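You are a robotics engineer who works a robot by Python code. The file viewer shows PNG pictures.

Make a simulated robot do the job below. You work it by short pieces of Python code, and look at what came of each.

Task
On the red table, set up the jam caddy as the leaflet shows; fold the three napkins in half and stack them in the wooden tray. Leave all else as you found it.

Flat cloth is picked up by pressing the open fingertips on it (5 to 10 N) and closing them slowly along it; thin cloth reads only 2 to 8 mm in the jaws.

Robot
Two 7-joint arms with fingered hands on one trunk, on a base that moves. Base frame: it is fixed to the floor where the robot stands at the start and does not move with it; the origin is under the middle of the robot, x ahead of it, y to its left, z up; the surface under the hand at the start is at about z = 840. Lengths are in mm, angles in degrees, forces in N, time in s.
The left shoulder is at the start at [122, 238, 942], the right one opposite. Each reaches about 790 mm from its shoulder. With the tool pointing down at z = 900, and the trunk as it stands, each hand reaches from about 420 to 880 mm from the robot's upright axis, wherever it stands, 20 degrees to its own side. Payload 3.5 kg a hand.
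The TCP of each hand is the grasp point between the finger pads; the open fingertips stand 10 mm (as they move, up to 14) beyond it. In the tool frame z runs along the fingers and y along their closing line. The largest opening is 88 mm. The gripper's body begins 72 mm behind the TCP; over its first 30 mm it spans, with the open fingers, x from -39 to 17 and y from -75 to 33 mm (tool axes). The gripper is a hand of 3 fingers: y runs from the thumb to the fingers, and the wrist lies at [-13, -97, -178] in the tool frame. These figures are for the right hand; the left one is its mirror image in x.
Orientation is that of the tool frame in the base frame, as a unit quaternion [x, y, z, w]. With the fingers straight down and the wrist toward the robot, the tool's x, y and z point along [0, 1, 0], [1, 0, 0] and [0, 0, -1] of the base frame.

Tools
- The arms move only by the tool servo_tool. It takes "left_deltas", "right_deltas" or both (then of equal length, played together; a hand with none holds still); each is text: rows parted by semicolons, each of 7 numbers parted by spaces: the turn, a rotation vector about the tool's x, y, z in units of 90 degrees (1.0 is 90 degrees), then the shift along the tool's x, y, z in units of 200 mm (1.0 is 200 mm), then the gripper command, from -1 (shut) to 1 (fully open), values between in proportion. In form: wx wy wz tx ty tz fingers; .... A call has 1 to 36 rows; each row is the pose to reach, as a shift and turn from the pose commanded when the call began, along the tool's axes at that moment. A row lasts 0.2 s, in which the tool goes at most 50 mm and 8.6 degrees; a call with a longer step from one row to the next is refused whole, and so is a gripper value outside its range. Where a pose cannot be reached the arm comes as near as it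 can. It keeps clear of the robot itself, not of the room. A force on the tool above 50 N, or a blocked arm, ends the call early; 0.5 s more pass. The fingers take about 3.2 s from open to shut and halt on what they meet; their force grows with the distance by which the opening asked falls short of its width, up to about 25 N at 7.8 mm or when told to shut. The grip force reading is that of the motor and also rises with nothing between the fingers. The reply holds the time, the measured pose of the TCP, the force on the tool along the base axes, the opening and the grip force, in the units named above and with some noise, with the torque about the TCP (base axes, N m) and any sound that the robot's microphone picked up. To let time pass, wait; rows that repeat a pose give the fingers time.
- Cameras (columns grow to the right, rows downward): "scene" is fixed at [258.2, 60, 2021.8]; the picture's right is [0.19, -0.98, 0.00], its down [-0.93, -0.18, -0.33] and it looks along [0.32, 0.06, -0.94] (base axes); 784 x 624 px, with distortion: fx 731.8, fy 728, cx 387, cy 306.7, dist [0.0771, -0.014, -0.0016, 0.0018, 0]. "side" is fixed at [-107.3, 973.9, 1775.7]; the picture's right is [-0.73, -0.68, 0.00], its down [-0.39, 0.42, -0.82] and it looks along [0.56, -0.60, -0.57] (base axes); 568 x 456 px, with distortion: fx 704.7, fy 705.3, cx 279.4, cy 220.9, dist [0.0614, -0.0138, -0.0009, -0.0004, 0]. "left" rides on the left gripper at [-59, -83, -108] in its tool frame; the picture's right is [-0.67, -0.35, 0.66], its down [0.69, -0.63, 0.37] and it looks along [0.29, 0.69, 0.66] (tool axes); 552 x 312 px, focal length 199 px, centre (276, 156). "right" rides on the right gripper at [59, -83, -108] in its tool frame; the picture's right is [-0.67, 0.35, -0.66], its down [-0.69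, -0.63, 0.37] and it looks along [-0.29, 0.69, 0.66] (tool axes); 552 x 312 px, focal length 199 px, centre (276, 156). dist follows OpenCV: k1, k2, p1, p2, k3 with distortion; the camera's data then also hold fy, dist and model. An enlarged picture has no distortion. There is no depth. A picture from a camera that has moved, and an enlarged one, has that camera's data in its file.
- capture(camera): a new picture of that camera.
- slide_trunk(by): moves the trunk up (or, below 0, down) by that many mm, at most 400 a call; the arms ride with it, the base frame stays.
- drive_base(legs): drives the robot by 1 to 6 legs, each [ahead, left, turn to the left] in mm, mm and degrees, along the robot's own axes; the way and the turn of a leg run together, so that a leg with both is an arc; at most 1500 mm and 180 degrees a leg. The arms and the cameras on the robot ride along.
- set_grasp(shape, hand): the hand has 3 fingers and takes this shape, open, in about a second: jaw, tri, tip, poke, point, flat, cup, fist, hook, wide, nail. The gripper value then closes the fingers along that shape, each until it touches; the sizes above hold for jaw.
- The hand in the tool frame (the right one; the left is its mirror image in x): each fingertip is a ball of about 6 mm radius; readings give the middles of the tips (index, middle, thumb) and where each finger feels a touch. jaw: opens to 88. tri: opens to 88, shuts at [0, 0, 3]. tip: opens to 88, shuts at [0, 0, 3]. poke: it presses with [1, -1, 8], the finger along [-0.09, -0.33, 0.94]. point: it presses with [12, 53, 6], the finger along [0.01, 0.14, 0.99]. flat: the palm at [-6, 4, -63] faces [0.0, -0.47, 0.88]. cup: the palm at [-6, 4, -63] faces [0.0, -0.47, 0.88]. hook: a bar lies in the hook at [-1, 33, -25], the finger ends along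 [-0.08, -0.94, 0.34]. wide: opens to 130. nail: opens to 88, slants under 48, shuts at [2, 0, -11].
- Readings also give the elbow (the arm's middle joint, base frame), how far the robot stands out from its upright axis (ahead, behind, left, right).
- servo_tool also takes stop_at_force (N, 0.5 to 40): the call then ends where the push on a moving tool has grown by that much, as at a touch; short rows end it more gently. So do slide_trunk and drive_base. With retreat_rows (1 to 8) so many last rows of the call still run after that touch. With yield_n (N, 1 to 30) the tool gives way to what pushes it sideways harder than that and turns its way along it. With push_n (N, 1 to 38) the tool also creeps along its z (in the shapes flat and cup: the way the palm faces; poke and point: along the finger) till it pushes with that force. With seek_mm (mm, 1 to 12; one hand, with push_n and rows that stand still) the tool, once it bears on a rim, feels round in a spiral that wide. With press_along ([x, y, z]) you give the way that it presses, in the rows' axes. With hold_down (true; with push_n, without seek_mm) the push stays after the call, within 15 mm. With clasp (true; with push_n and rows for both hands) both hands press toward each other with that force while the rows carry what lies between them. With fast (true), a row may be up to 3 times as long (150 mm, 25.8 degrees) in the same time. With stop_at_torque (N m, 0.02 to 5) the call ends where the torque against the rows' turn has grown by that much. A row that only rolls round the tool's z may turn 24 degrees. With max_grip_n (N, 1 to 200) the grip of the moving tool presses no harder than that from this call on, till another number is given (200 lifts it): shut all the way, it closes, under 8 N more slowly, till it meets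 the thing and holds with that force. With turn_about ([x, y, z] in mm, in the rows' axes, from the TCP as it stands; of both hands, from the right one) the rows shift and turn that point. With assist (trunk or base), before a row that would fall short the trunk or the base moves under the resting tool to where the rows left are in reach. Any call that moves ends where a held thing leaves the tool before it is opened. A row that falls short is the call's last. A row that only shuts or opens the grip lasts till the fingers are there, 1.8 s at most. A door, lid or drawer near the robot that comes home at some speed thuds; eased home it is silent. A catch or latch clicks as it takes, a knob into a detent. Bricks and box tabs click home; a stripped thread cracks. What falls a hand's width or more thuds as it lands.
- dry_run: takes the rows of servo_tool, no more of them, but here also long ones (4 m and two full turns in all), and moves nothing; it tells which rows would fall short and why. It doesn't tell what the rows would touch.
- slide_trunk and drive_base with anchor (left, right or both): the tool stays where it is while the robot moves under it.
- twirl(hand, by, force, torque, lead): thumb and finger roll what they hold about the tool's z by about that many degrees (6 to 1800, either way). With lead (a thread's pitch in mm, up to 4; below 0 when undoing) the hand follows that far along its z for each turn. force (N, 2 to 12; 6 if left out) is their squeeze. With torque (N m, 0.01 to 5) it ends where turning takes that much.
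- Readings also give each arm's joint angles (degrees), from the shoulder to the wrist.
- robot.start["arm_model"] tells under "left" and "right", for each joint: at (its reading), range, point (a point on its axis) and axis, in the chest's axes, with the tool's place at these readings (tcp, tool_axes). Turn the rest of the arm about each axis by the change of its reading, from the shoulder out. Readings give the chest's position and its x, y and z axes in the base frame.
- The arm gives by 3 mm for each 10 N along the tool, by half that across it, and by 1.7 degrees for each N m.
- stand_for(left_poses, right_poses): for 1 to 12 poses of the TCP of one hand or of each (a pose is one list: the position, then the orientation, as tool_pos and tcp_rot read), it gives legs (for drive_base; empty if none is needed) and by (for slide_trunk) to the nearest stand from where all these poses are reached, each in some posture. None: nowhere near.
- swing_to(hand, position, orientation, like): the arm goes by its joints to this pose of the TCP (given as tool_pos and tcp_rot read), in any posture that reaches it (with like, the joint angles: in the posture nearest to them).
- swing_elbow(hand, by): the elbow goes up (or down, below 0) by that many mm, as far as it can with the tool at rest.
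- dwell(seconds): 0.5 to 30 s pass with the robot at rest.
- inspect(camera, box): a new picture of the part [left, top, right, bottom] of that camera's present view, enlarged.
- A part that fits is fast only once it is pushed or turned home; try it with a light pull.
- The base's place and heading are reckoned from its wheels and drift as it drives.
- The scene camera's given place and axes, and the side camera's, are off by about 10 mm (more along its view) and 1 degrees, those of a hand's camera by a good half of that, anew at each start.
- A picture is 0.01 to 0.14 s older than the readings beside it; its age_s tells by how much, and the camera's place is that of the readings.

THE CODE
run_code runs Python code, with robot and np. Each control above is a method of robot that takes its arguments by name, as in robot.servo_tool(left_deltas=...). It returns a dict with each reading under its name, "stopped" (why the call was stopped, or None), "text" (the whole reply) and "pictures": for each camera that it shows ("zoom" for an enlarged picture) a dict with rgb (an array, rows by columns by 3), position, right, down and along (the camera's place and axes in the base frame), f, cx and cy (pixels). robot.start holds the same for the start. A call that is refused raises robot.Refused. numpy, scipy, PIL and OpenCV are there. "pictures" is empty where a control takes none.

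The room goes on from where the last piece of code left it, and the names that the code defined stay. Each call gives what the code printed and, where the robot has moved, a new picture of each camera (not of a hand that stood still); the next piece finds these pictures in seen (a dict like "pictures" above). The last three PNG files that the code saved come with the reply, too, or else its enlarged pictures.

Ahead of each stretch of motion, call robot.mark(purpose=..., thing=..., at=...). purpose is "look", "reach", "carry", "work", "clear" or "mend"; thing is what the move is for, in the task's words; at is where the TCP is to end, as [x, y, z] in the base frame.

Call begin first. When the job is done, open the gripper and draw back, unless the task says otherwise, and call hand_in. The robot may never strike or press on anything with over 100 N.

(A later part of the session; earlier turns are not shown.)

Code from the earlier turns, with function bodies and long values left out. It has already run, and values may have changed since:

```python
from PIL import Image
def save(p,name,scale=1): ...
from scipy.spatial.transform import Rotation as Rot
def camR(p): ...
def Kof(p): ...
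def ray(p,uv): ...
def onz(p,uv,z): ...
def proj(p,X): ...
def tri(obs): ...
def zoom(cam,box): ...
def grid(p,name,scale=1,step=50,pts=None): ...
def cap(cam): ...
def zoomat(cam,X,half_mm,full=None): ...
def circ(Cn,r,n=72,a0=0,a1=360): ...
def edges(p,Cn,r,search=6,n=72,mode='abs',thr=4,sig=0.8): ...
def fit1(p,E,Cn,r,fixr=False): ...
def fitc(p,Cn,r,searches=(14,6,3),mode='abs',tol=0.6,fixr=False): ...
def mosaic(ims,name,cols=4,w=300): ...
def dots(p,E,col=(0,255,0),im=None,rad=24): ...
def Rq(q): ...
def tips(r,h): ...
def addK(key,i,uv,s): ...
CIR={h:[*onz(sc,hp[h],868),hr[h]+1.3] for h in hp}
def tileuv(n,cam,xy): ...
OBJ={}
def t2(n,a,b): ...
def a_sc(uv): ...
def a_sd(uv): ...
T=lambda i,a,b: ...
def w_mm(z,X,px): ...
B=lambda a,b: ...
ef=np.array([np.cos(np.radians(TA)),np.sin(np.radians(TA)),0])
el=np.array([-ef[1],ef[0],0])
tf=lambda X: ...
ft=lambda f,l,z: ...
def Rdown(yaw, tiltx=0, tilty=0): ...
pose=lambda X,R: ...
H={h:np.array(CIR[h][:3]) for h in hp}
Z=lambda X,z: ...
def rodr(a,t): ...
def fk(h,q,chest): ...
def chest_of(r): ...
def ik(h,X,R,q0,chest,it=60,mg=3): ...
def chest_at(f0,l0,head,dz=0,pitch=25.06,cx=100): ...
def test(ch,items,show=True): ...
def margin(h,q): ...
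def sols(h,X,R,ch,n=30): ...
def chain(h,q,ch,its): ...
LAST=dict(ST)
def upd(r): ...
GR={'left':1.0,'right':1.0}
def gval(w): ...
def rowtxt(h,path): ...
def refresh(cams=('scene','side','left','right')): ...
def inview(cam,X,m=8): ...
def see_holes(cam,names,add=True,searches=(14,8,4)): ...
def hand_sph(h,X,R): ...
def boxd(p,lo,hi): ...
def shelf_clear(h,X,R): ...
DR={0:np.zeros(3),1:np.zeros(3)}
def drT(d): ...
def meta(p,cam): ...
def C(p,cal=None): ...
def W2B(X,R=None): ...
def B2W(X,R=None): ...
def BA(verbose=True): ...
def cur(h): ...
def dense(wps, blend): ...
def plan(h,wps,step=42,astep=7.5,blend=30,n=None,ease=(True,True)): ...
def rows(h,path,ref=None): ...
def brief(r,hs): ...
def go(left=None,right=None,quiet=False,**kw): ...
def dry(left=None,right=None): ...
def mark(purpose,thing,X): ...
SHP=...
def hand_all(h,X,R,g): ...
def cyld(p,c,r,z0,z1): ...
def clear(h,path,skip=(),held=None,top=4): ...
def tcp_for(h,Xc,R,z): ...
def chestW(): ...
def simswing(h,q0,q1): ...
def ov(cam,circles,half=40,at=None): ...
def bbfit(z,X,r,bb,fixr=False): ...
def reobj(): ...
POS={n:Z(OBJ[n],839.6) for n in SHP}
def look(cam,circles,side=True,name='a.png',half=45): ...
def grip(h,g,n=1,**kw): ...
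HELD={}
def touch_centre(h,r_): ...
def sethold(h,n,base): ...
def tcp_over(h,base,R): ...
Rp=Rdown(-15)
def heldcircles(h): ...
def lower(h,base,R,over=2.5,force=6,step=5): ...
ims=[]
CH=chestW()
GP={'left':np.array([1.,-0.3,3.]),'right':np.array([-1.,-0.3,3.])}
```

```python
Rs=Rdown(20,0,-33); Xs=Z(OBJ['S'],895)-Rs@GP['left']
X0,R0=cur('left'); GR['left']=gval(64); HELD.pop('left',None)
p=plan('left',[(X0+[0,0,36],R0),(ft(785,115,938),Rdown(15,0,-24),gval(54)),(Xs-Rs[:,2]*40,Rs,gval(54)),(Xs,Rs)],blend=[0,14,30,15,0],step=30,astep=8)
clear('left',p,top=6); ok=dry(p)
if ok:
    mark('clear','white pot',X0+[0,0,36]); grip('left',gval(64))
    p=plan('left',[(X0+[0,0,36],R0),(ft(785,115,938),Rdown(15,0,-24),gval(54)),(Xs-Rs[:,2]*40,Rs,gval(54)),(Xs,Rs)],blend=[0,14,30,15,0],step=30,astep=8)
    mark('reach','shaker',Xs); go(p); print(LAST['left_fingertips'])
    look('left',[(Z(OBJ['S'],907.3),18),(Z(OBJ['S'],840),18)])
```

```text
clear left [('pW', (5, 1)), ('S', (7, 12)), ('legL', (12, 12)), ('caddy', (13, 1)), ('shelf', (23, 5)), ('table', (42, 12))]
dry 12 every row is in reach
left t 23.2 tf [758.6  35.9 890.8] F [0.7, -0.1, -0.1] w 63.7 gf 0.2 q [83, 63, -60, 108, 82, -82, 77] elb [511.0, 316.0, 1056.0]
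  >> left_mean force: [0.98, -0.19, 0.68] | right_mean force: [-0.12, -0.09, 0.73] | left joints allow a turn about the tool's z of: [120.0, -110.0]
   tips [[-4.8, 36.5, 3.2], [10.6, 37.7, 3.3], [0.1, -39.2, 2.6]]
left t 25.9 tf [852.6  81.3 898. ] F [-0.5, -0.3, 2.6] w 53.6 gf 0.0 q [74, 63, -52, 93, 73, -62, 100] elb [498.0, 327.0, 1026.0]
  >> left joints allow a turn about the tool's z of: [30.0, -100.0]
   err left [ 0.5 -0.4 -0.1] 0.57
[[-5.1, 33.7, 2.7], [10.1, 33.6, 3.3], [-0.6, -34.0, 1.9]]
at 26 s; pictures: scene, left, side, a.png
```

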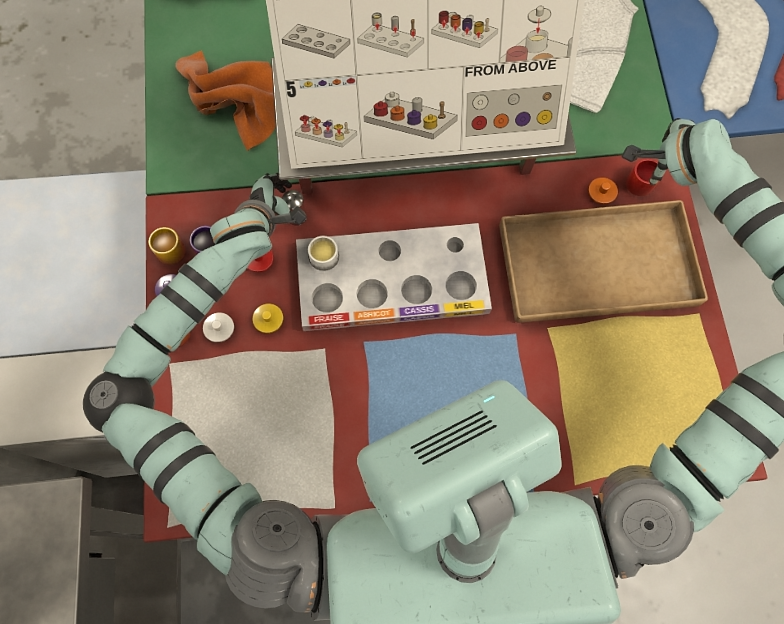

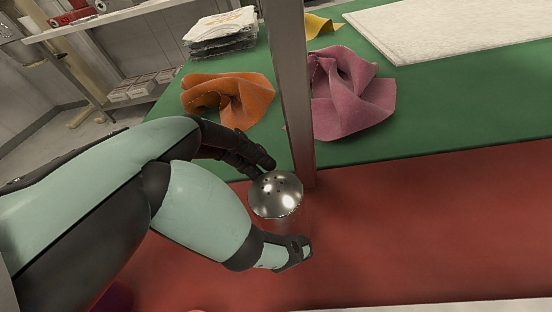

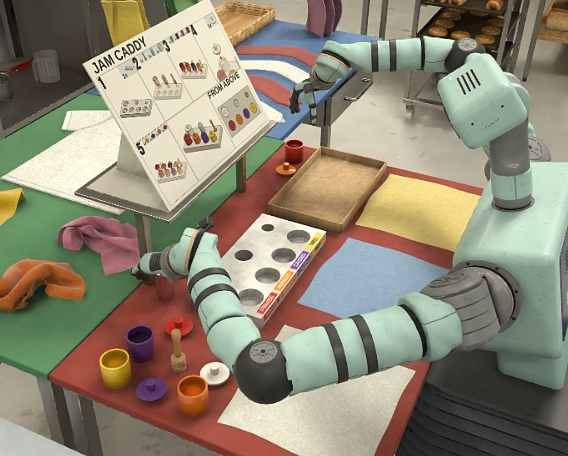

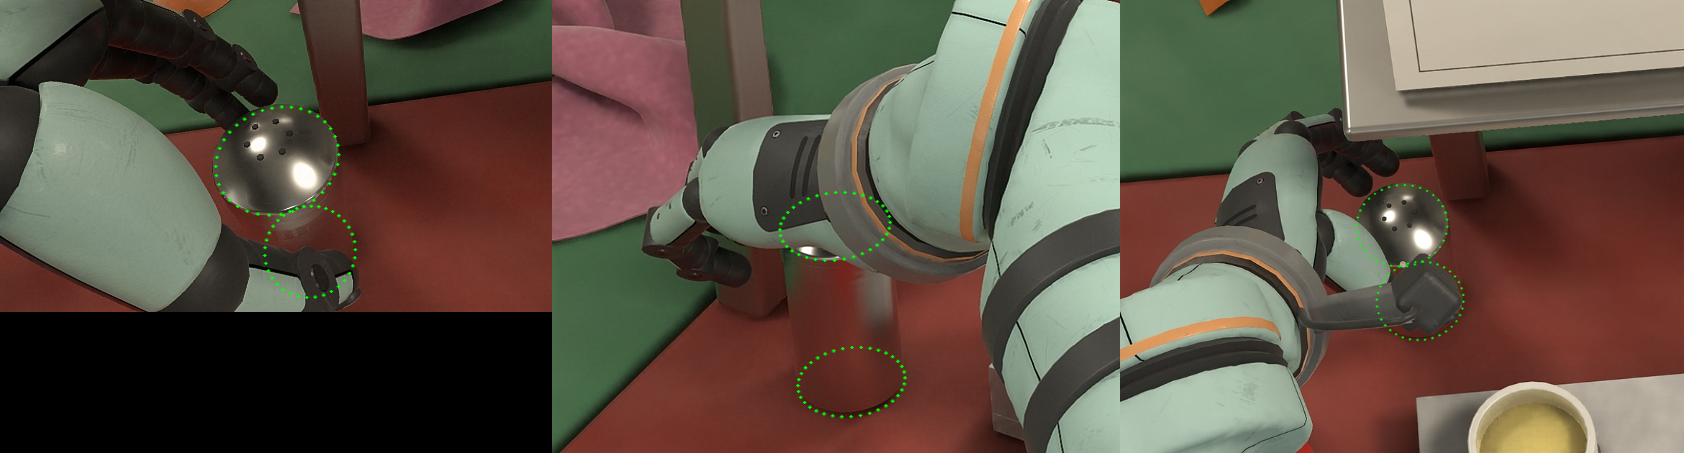

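```python
r=grip('left',-1,max_grip_n=12)
c=touch_centre('left',18); print(c-OBJ['S'][:2])
look('left',[(Z(c,907.3),18),(Z(c,840),18)])
sethold('left','S',Z(c,839.6))
X0,R0=cur('left'); Rp=Rot.from_euler('z',-30,degrees=True).as_matrix()@R0
Xh=tcp_over('left',Z(H['hS'],878),Rp)
p=plan('left',[(X0+[0,0,22]-ef*5,R0),(ft(805,88,968),R0),(ft(755,10,972),Rot.from_euler('z',-15,degrees=True).as_matrix()@R0),(Z(Xh,966),Rp),(Xh,Rp)],blend=[0,12,35,40,18,0],step=34)
clear('left',p,held=HELD['left'],top=6); dry(p)
```

```text
left t 27.8 tf [852.5  81.6 898.3] F [-0.4, -0.3, 2.5] w 28.8 gf 12.0 q [74, 63, -52, 93, 73, -62, 100] elb [498.0, 327.0, 1027.0]
  >> left_mean force: [-0.47, -0.27, 2.72] | left_touch: [[-3.8, 16.8, 3.0], [8.6, 16.8, 3.4], [-0.1, -18.7, 2.4]] | right_mean force: [0.76, 0.78, 0.39] | left joints allow a turn about the tool's z of: [30.0, -100.0]
   tips [[-5.3, 19.5, 4.1], [9.7, 19.7, 3.4], [-0.4, -21.8, 1.6]]
touch centre [ 0.2 -0.5 -0.1] res [0.1 0.1 0.2]
[-0.5  0.5]
clear left [('table*', (4, 1)), ('caddy*', (7, 11)), ('pW*', (10, 4)), ('shelf', (11, 4)), ('legL*', (28, 1)), ('legL', (29, 1))]
dry 11 every row is in reach
at 28 s; pictures: scene, left, side, a.png
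```

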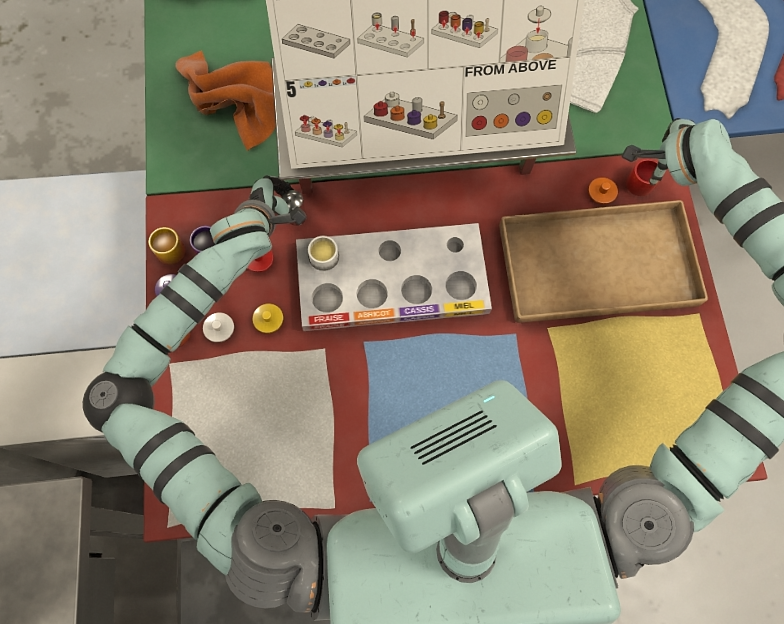

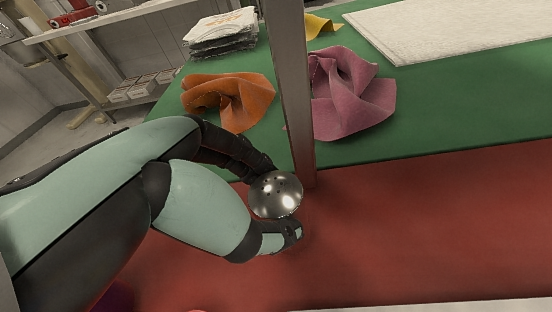

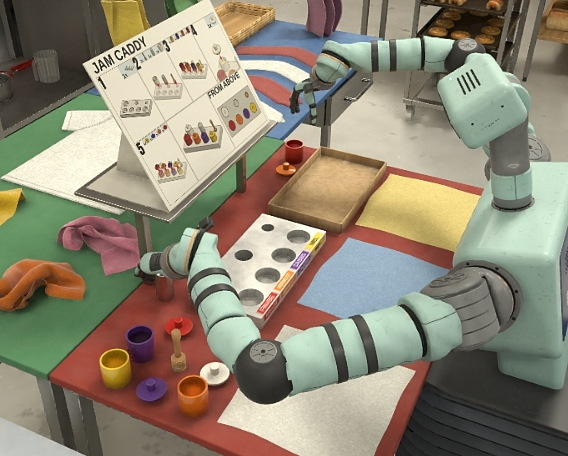

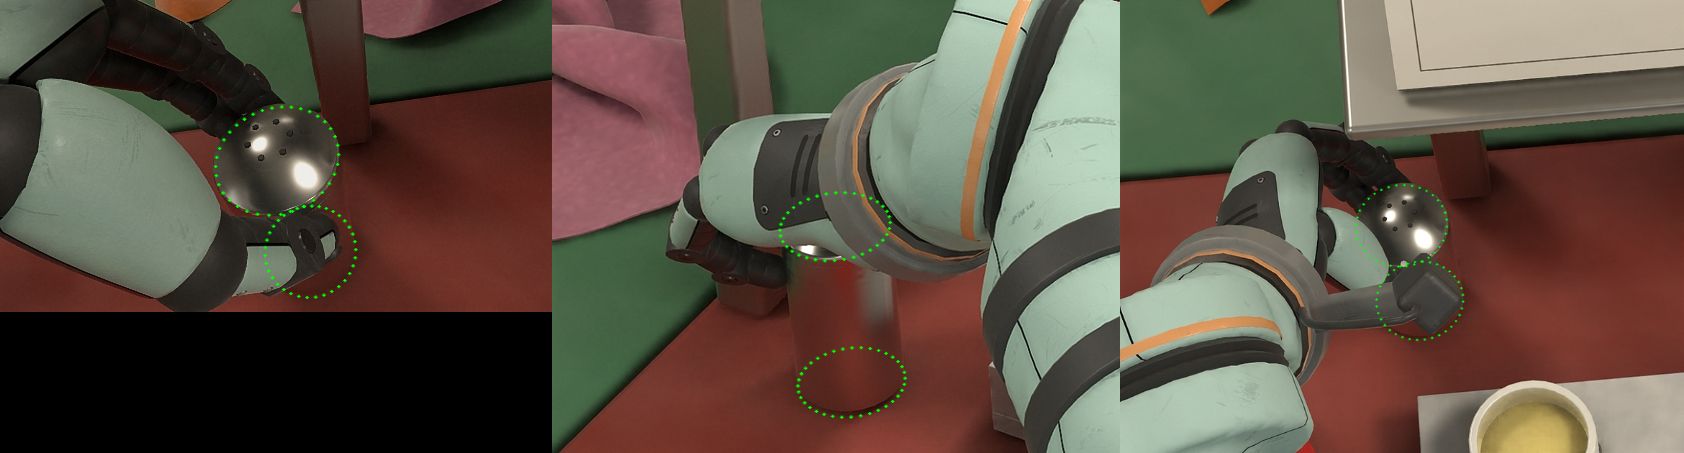

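```python
RZ=lambda a:Rot.from_euler('z',a,degrees=True).as_matrix()
Rp=RZ(-25)@R0; Xh=tcp_over('left',Z(H['hS'],878),Rp)
p=plan('left',[(X0+[0,0,18]-ef*4+el*4,R0),(ft(795,112,950),R0),(ft(748,75,982),RZ(-8)@R0),(ft(750,-40,974),RZ(-22)@R0),(Z(Xh,955),Rp),(Xh,Rp)],blend=[0,10,30,35,25,10,0],step=34)
clear('left',p,held=HELD['left'],top=6)
def lookheld(h,hole,rr,half=42):
    hc=heldcircles(h); look(h,[hc[1],hc[0],(hole,rr)],half=55)
    z=zoomat(h,hc[1][0]+[0,0,15],half); im=z['rgb'].copy()
    for X,r_ in hc+[(hole,rr)]: dots(z,proj(C(z),circ(X,r_,36)),im=im,rad=12)
    Image.fromarray(im).resize((1104,624),Image.LANCZOS).save('b.png'); return z
SHP['S']=[(18.3,0,68.3),(9,0,76.5)]
mark('carry','shaker',tcp_over('left',Z(H['hS'],850),Rp))
if dry(p):
    go(p); z=lookheld('left',H['hS'],19.4)
```

```text
clear left [('table*', (4, 1)), ('caddy*', (7, 12)), ('pW*', (13, 5)), ('shelf', (24, 10)), ('legL*', (28, 1)), ('legL', (30, 1))]
dry 12 every row is in reach
left t 30.6 tf [758.7 -77.7 936.8] F [0.6, -1.4, 1.4] w 28.4 gf 12.3 q [82, 54, -54, 106, 81, -67, 96] elb [531.0, 284.0, 1035.0]
  >> left_touch: [[-4.8, 16.6, 2.9], [8.1, 16.3, 4.2], [0.0, -19.7, 2.0]] | left joints allow a turn about the tool's z of: [140.0, -100.0]
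   err left [ 0.4 -0.2  0.1] 0.42
at 31 s; pictures: scene, left, side, a.png, b.png
```

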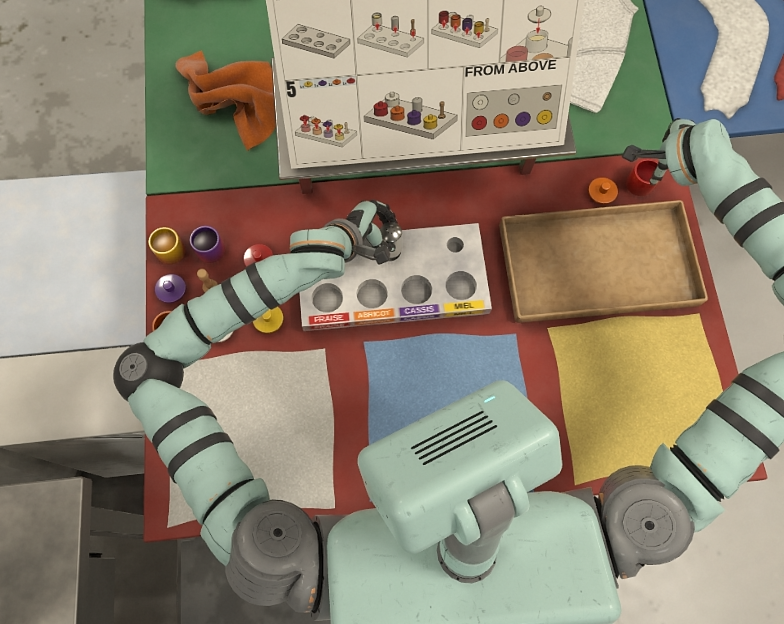

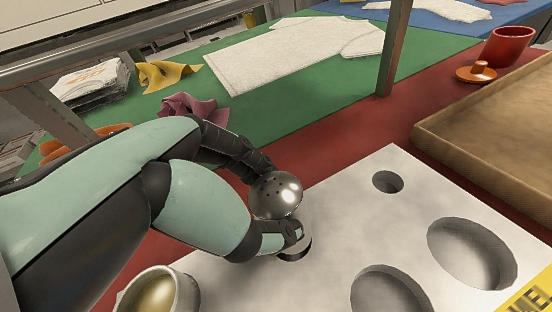

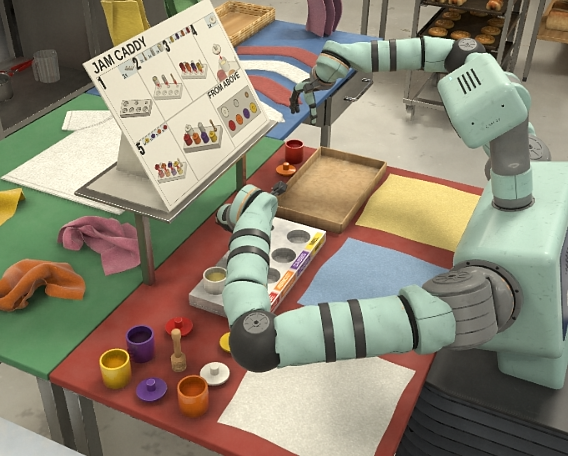

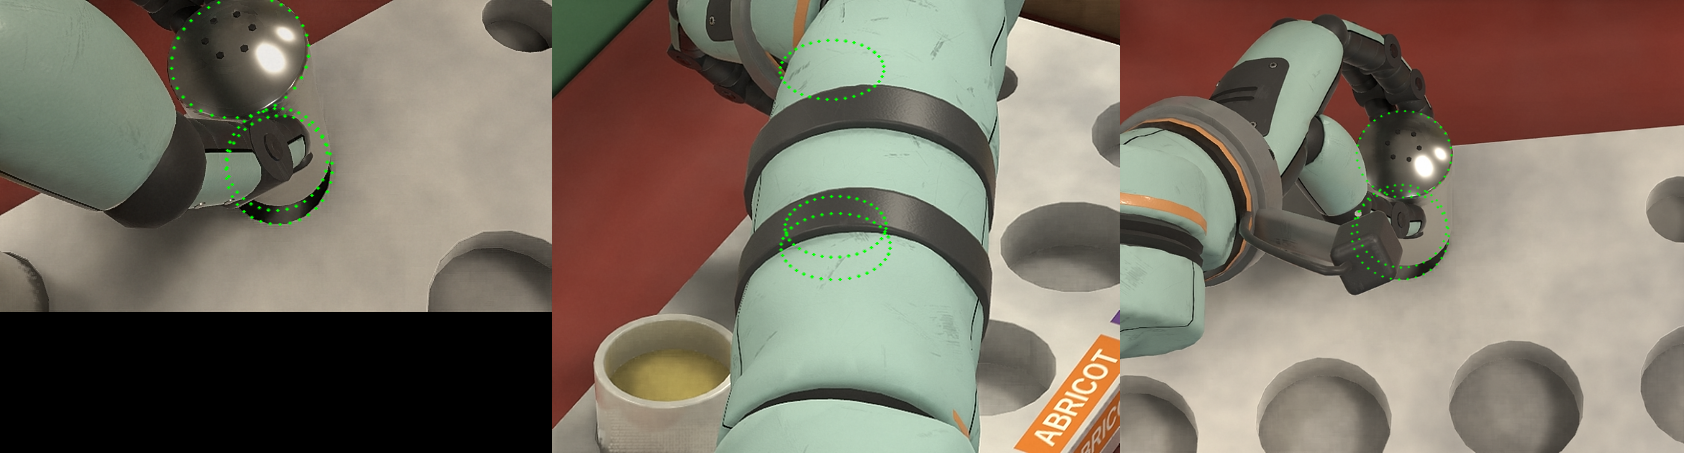

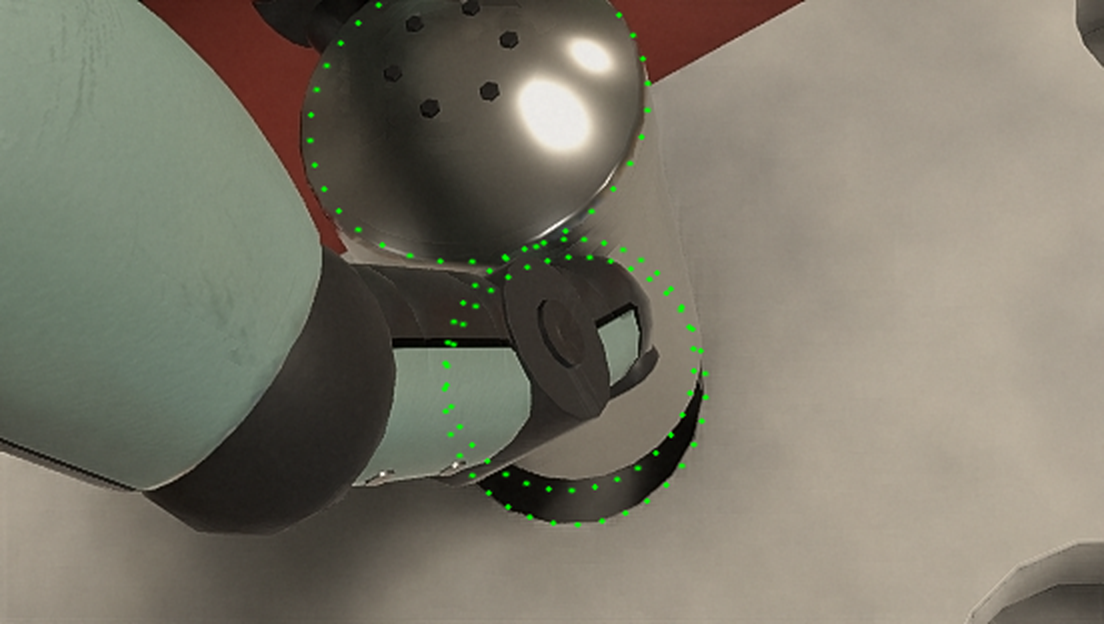

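```python
def footfit(h,z,pts,r_,dz=0.8,scale=2):
    b=heldcircles(h)[1][0]; Cn,_,res=fit1(z,np.array(pts,float)/scale,b+[0,0,dz],r_,fixr=True); print('foot off',tf(Cn-b),res); return Z(Cn,b[2])
b=footfit('left',z,[(704,355),(694,397),(660,445),(620,470),(575,479),(530,474),(505,465)],17.8)
b0=heldcircles('left')[1][0]; sethold('left','S',b0+(b-b0)*0.75)
see_holes('left',['hD','hP','hY']); BA(False); print(H['hS'])
r=lower('left',Z(H['hS'],850),Rp,over=4)
```

```text
foot off [ 0.3 -1.6  0.8] [ 0.3  0.1 -0.1 -0.1 -0.1  0.3  0.8]
left hD [0.5 0.2 0. ] 14.56 72 True
left hY [0.2 0.2 0. ] 26.64 72 True
[746.9 149.2 869.9]
left t 32.4 tf [757.7 -76.9 907.6] F [2.5, -0.7, 5.6] w 28.4 gf 11.8 q [78, 53, -55, 105, 77, -64, 94] elb [527.0, 286.0, 1017.0]
  >> left_touch: [[-3.8, 16.3, 2.2], [7.8, 16.4, 4.5], [-0.7, -18.3, 3.2]] | left joints allow a turn about the tool's z of: [150.0, -100.0]
   err left [-0.2 -0.9  2.9] 0.37
base now [-0.2 -1.2 -1.1]
at 32 s; pictures: scene, left, side, 256_zoom.png, 257_zoom.png
```

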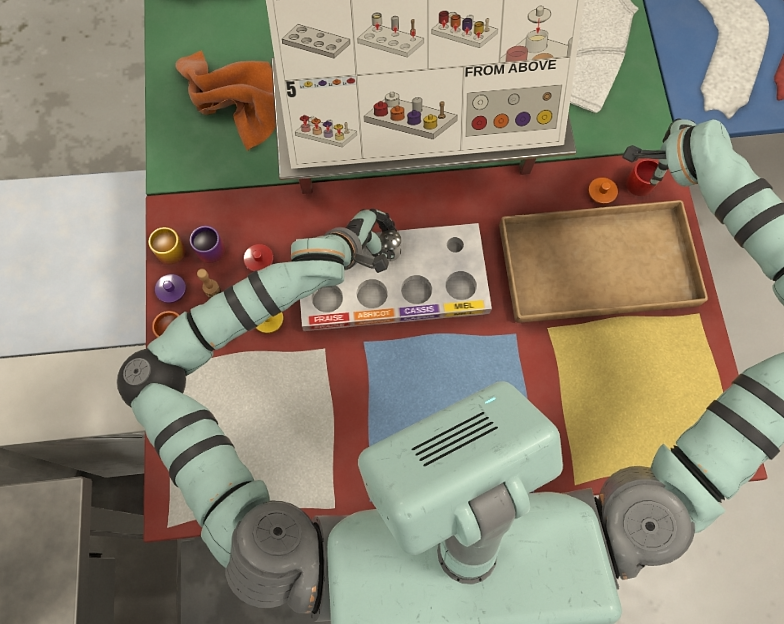

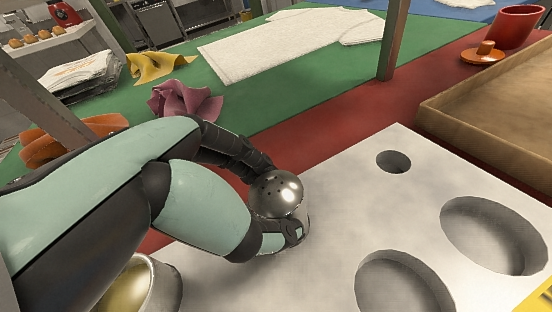

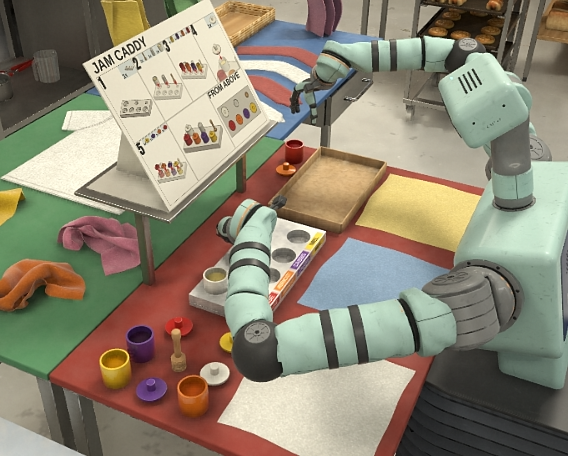

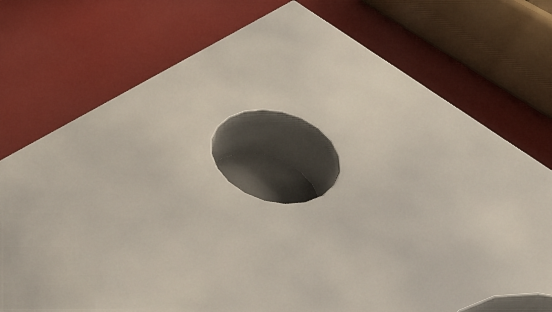

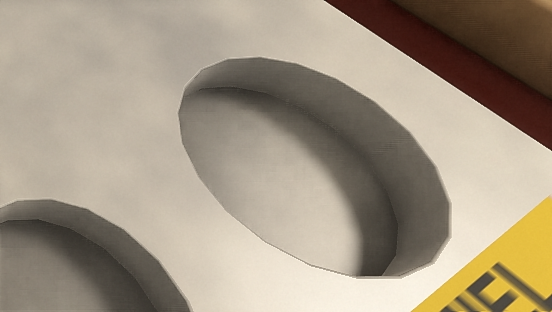

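```python
POS['S']=Z(H['hS'],850); HELD.pop('left',None)
X0,R0=cur('left')
Rd=Rdown(-10); GD=np.array([2.,-0.3,0]); Xd=Z(OBJ['D']-Rd@GD,922)
def pth(): return plan('left',[(X0-R0[:,2]*30+[0,0,14],R0),(ft(728,90,975),Rdown(-8,0,-14),gval(46)),(Z(Xd,972),Rd,gval(38)),(Xd,Rd)],blend=[0,15,60,22,0],step=40,astep=8)
GR['left']=gval(54); p=pth(); clear('left',p,top=6)
if dry(p):
    mark('clear','shaker',X0-R0[:,2]*30+[0,0,14]); grip('left',gval(54))
    mark('reach','honey dipper',Xd); go(pth()); print(LAST['left_fingertips'])
    look('left',[(Z(OBJ['D'],927),7.5),(Z(OBJ['D'],866.5),12.8),(Z(OBJ['D'],840),12.8)])
```

```text
clear left [('S', (8, 1)), ('D', (10, 13)), ('caddy', (26, 1)), ('shelf', (28, 3)), ('pP', (31, 13)), ('pW', (45, 4))]
dry 13 every row is in reach
left t 34.2 tf [758.3 -76.6 907. ] F [1.0, -0.5, 1.5] w 55.1 gf 0.1 q [78, 53, -55, 105, 77, -64, 94] elb [527.0, 286.0, 1017.0]
  >> left_mean force: [1.39, -0.93, 2.39] | right_mean force: [-0.24, 0.4, 0.97] | left joints allow a turn about the tool's z of: [150.0, -100.0]
   tips [[-5.6, 31.8, 4.9], [9.9, 32.5, 2.8], [0.6, -33.9, 3.1]]
left t 37.4 tf [721.3 232.3 919.8] F [1.3, 0.4, 1.9] w 37.8 gf 0.0 q [67, 94, -49, 112, 96, -64, 50] elb [378.0, 406.0, 1109.0]
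  >> left joints allow a turn about the tool's z of: [100.0, -80.0]
   err left [-1.3  0.9 -2.2] 0.36
[[-5.7, 25.2, 4.1], [9.2, 25.0, 3.5], [-0.1, -25.4, 2.6]]
at 37 s; pictures: scene, left, side, a.png
```

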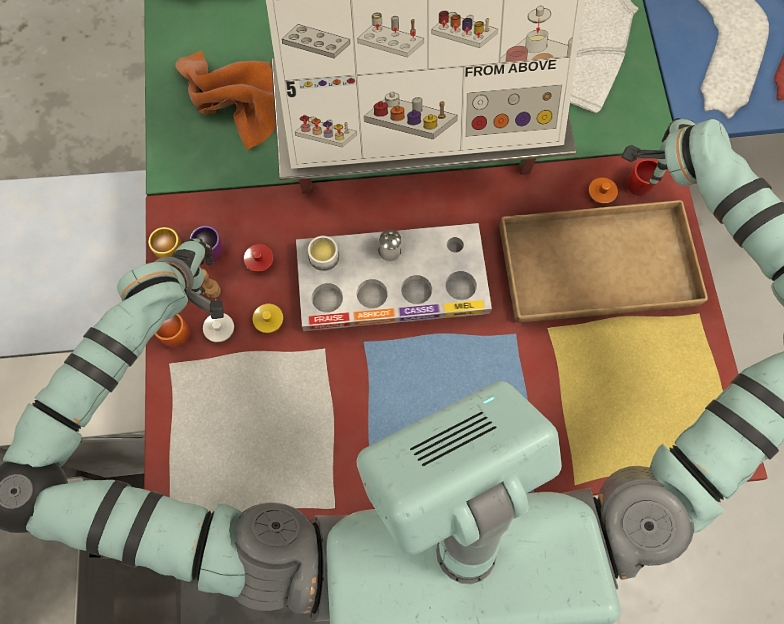

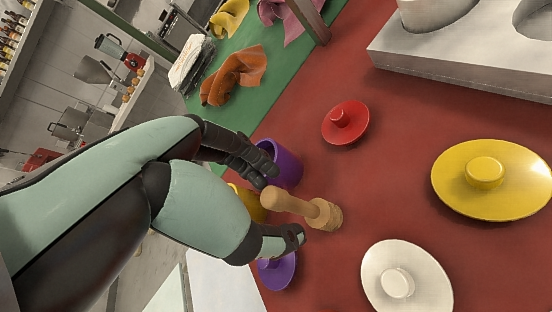

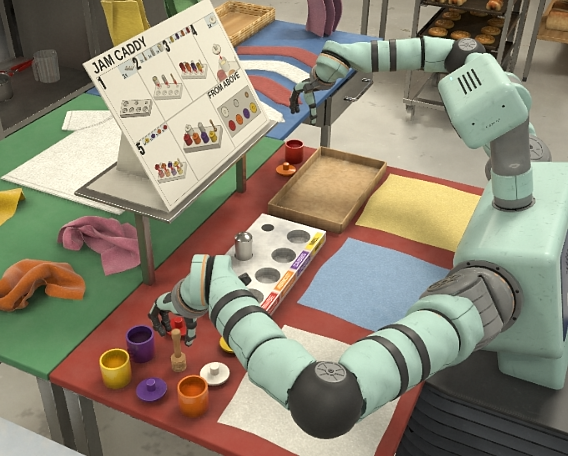

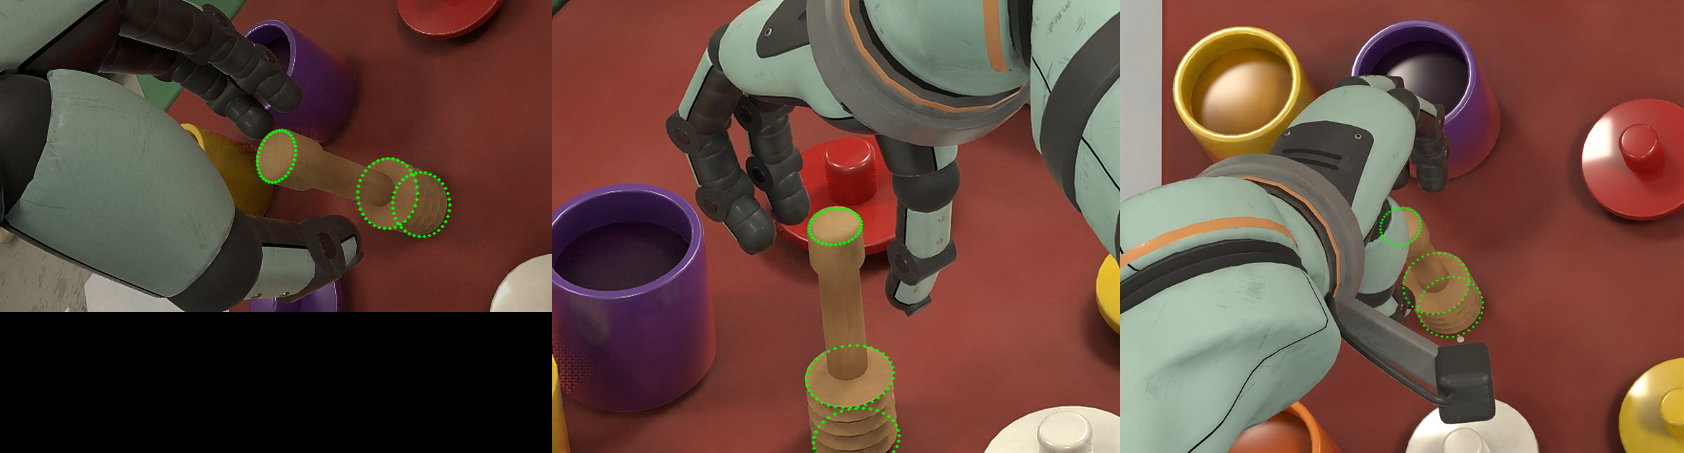

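```python
Xd=Z(OBJ['D']-Rd@GD,923.5)
mark('reach','honey dipper',Xd)
r=go([(Xd,Rd,gval(30)),(Xd,Rd,gval(24)),(Xd,Rd,-1)],max_grip_n=12); print(LAST['left_fingertips'])
c=touch_centre('left',8); print(c-OBJ['D'][:2])
look('left',[(Z(OBJ['D'],927),7.5),(Z(OBJ['D'],866.5),12.8),(Z(OBJ['D'],840),12.8)])
```

```text
left t 39.7 tf [722.3 231.  923.8] F [1.2, 0.8, -1.5] w 6.8 gf 8.5 q [68, 94, -49, 111, 98, -66, 50] elb [381.0, 405.0, 1109.0]
  >> left_mean force: [1.26, 0.68, -1.68] | left_touch: [[-0.4, 4.3, 3.3], [8.0, 8.0, 3.5], [0.6, -5.7, 1.3]] | right_mean force: [0.32, 0.4, 1.19] | left joints allow a turn about the tool's z of: [90.0, -80.0]
   err left [-0.  -0.1  0.3] 0.32
[[-4.9, 6.0, 2.5], [9.5, 11.8, 3.3], [0.0, -8.9, 2.2]]
touch centre [6.3 0.  0. ] res [-0.1  0.1  0.1]
[-0.2  4.3]
at 40 s; pictures: scene, left, side, a.png
```

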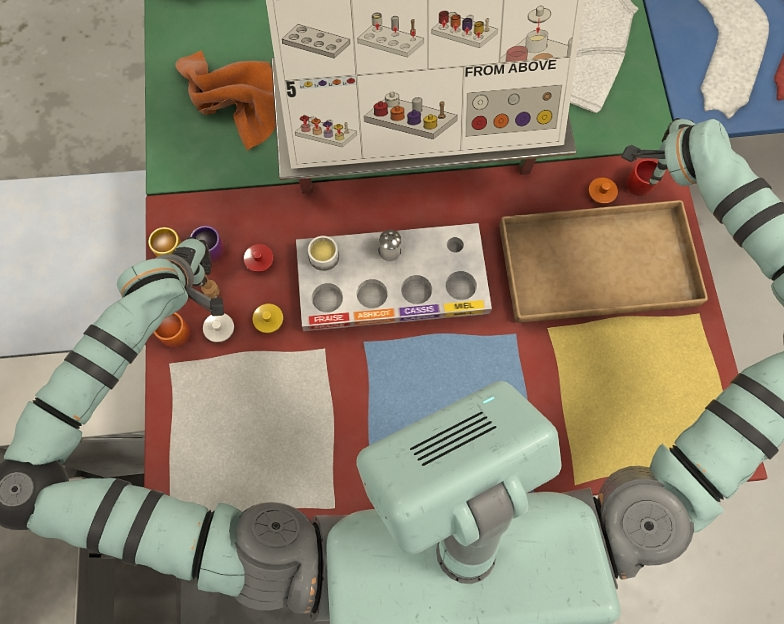

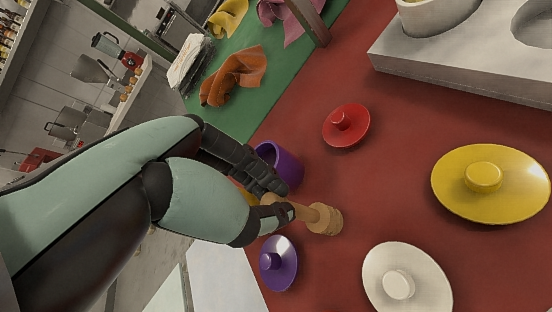

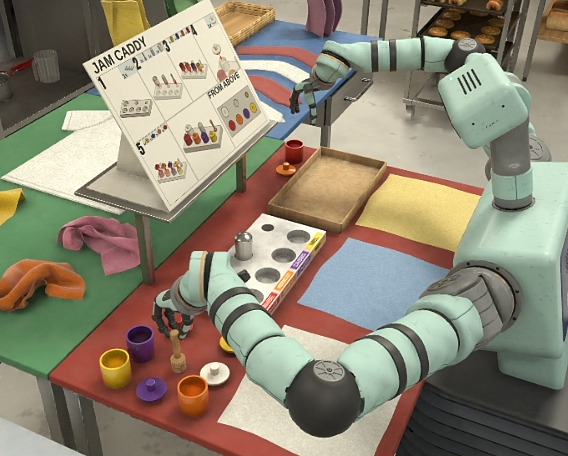

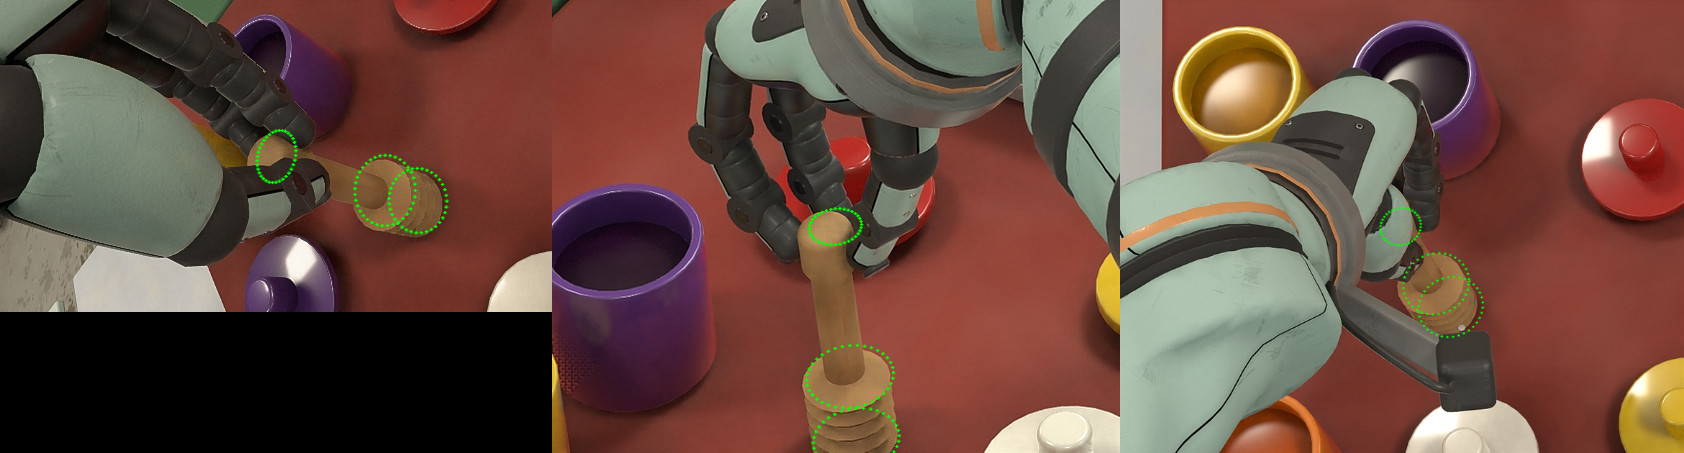

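```python
mark('mend','honey dipper',Xd)
grip('left',gval(34))
r=upd(robot.set_grasp(shape='tri',hand='left')); GR['left']=1.0; brief(r,['left']); print(r['left_fingertips'])
look('left',[(Z(OBJ['D'],927),7.5),(Z(OBJ['D'],866.5),12.8),(Z(OBJ['D'],840),12.8)])
```

```text
left t 41.2 tf [722.3 231.  923.9] F [1.1, 0.7, -1.9] w 34.2 gf 0.1 q [68, 94, -49, 111, 98, -66, 50] elb [381.0, 405.0, 1109.0]
  >> left_mean force: [1.19, 0.7, -1.77] | right_mean force: [0.31, 0.39, 1.18] | left joints allow a turn about the tool's z of: [90.0, -80.0]
   tips [[-4.8, 23.3, 2.9], [8.3, 22.4, 3.7], [0.1, -24.1, 1.8]]
left t 42.1 tf [722.3 231.  923.9] F [1.1, 0.7, -1.9] w 82.4 gf 0.0 q [68, 94, -49, 111, 98, -66, 50] elb [381.0, 405.0, 1109.0]
[[-6.5, 47.4, 2.7], [7.1, 49.4, 3.7], [0.5, -48.6, 1.7]]
at 42 s; pictures: scene, left, side, a.png
```

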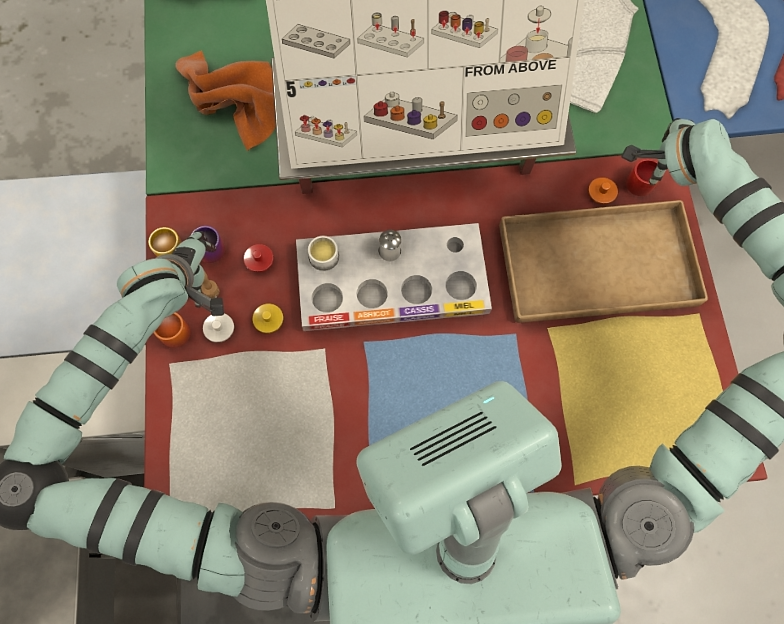

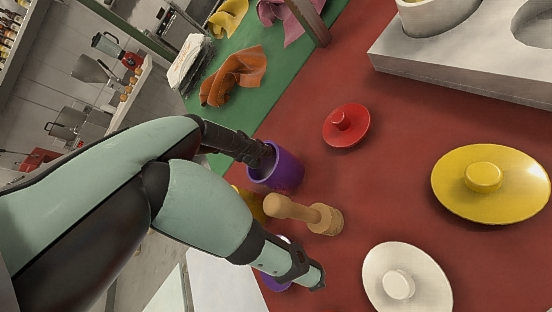

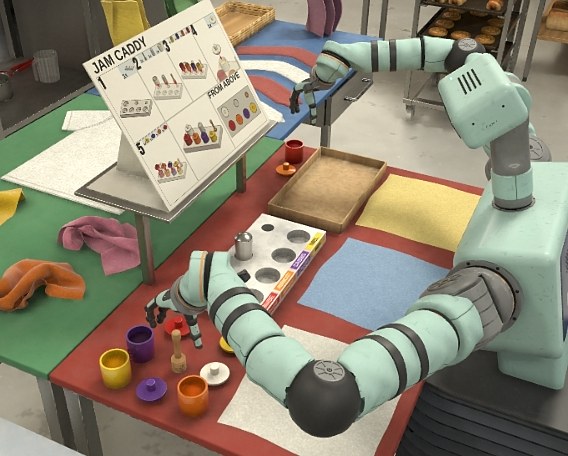

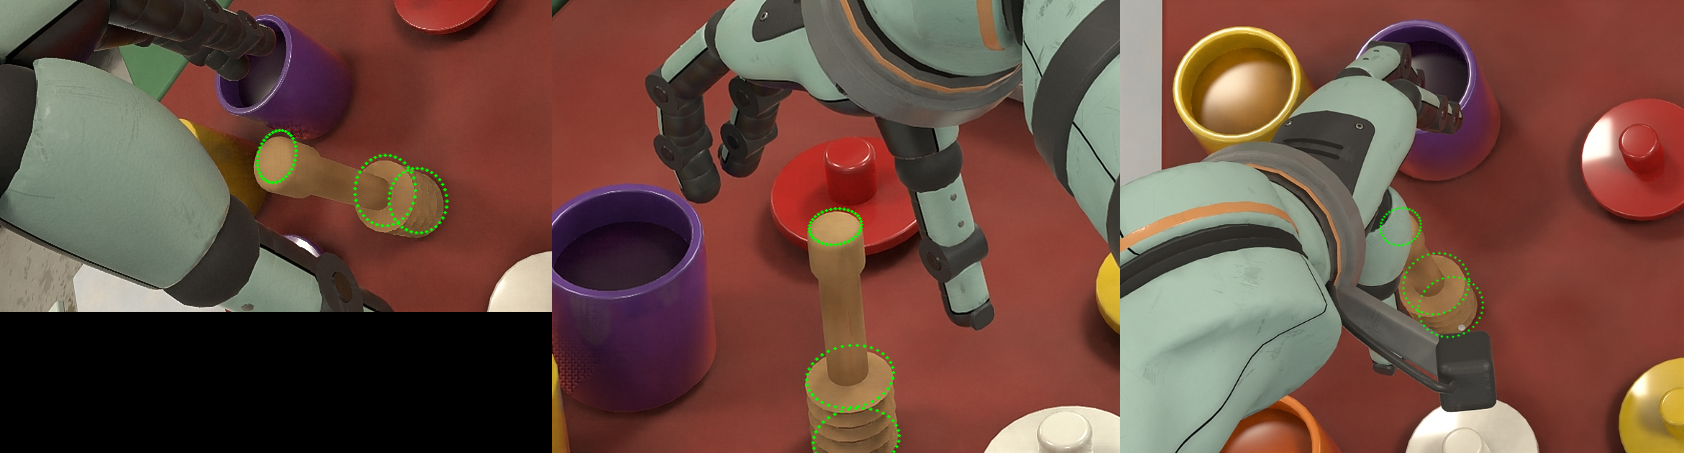

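```python
za=zoomat('left',Z(OBJ['D'],927),45); zb=zoomat('side',Z(OBJ['D'],927),60)
X,e=tri([(C(za),(274.3,162)),(C(zb),(835.5-552,229))]); print(X,e,X-OBJ['D'])
OBJ_D=Z(X,928); POS['D']=Z(X,839.6)
GD=np.array([0.3,-0.3,0]); Xd=Z(OBJ_D-Rd@GD,923.5)
r=go([(Xd,Rd,gval(60)),(Xd,Rd,gval(24))]); print(LAST['left_fingertips'])
look('left',[(Z(OBJ_D,927),7.5),(Z(OBJ_D,866.5),12.8),(Z(OBJ_D,840),12.8)])
```

```text
[620.5 436.1 927.5] [0.2, 0.2] [-1.4  1.  -0.7]
left t 44.0 tf [721.3 234.2 923.8] F [1.0, 0.3, -0.2] w 21.2 gf 0.1 q [67, 95, -49, 111, 97, -64, 50] elb [377.0, 406.0, 1110.0]
  >> left joints allow a turn about the tool's z of: [90.0, -80.0]
   err left [-0.2  0.1  0.3] 0.16
[[-7.5, 17.7, 4.4], [7.2, 17.6, 3.9], [-0.1, -18.5, 2.9]]
at 44 s; pictures: scene, left, side, a.png
```

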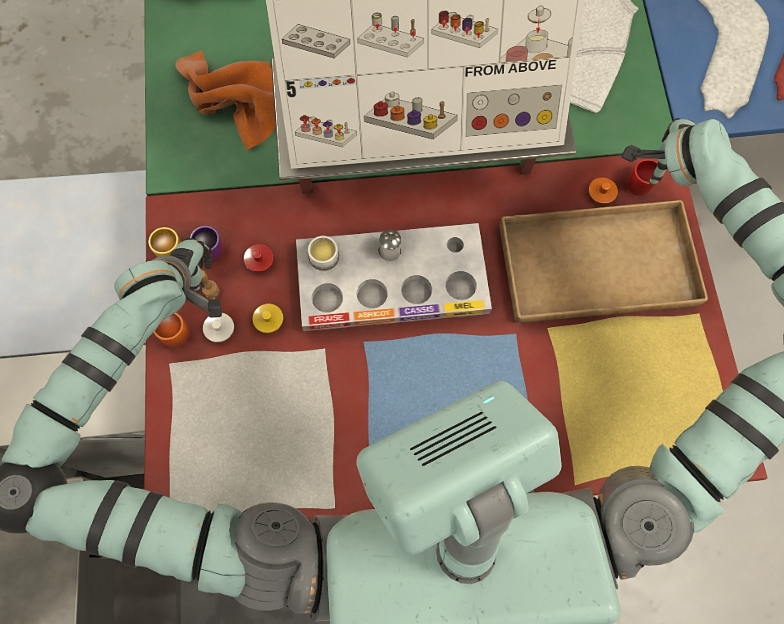

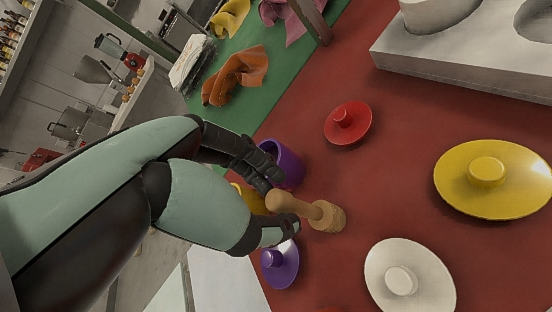

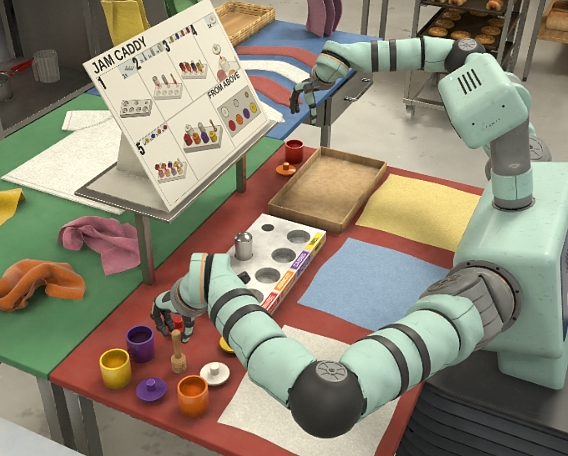

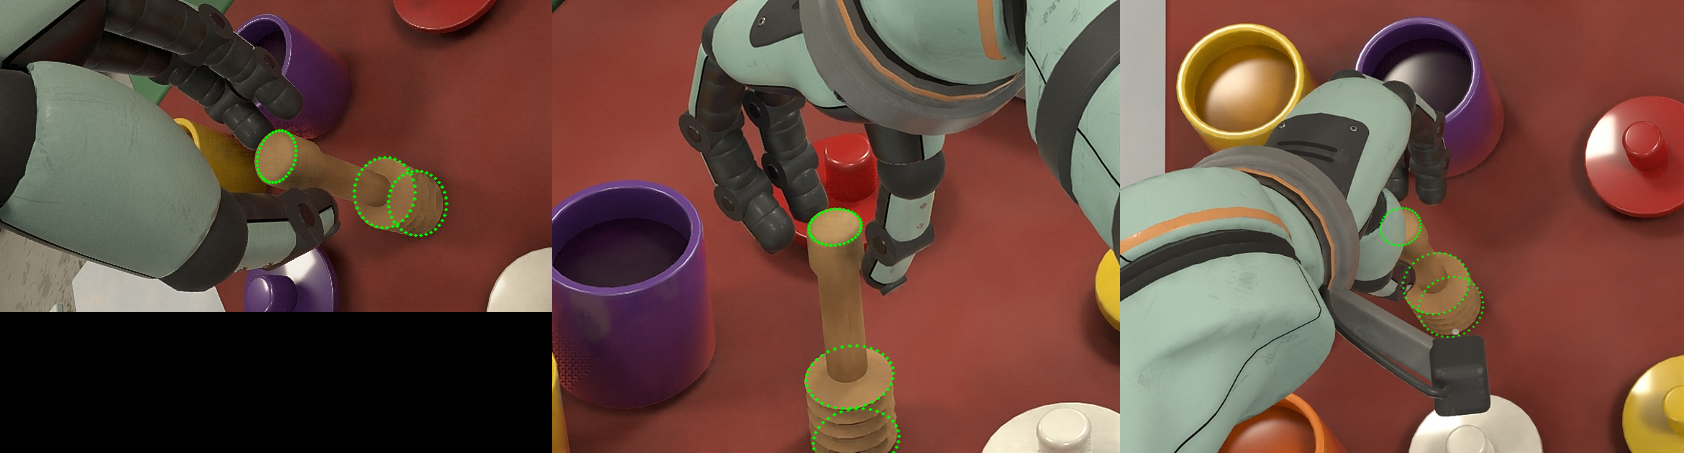

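```python
r=grip('left',-1,max_grip_n=6)
c=touch_centre('left',8); print(c-OBJ_D[:2])
look('left',[(Z(OBJ_D,927),7.5),(Z(OBJ_D,866.5),12.8),(Z(OBJ_D,840),12.8)])
```

```text
left t 45.2 tf [721.4 234.2 923.7] F [1.4, 0.6, 0.4] w 9.0 gf 5.4 q [67, 95, -49, 111, 97, -64, 50] elb [377.0, 406.0, 1110.0]
  >> left_mean force: [1.11, 0.35, 0.16] | left_touch: [[-4.4, 6.5, 2.8], [4.8, 6.6, 3.7], [0.4, -6.5, 1.6]] | right_mean force: [0.31, 0.4, 1.19] | left joints allow a turn about the tool's z of: [90.0, -80.0]
   tips [[-8.2, 9.2, 2.9], [6.8, 11.2, 2.9], [-0.8, -10.7, 2.6]]
touch centre [0.3 0.7 0. ] res [-0.5 -0.5 -0.8]
[0.9 0.2]
at 45 s; pictures: scene, left, side, a.png
```

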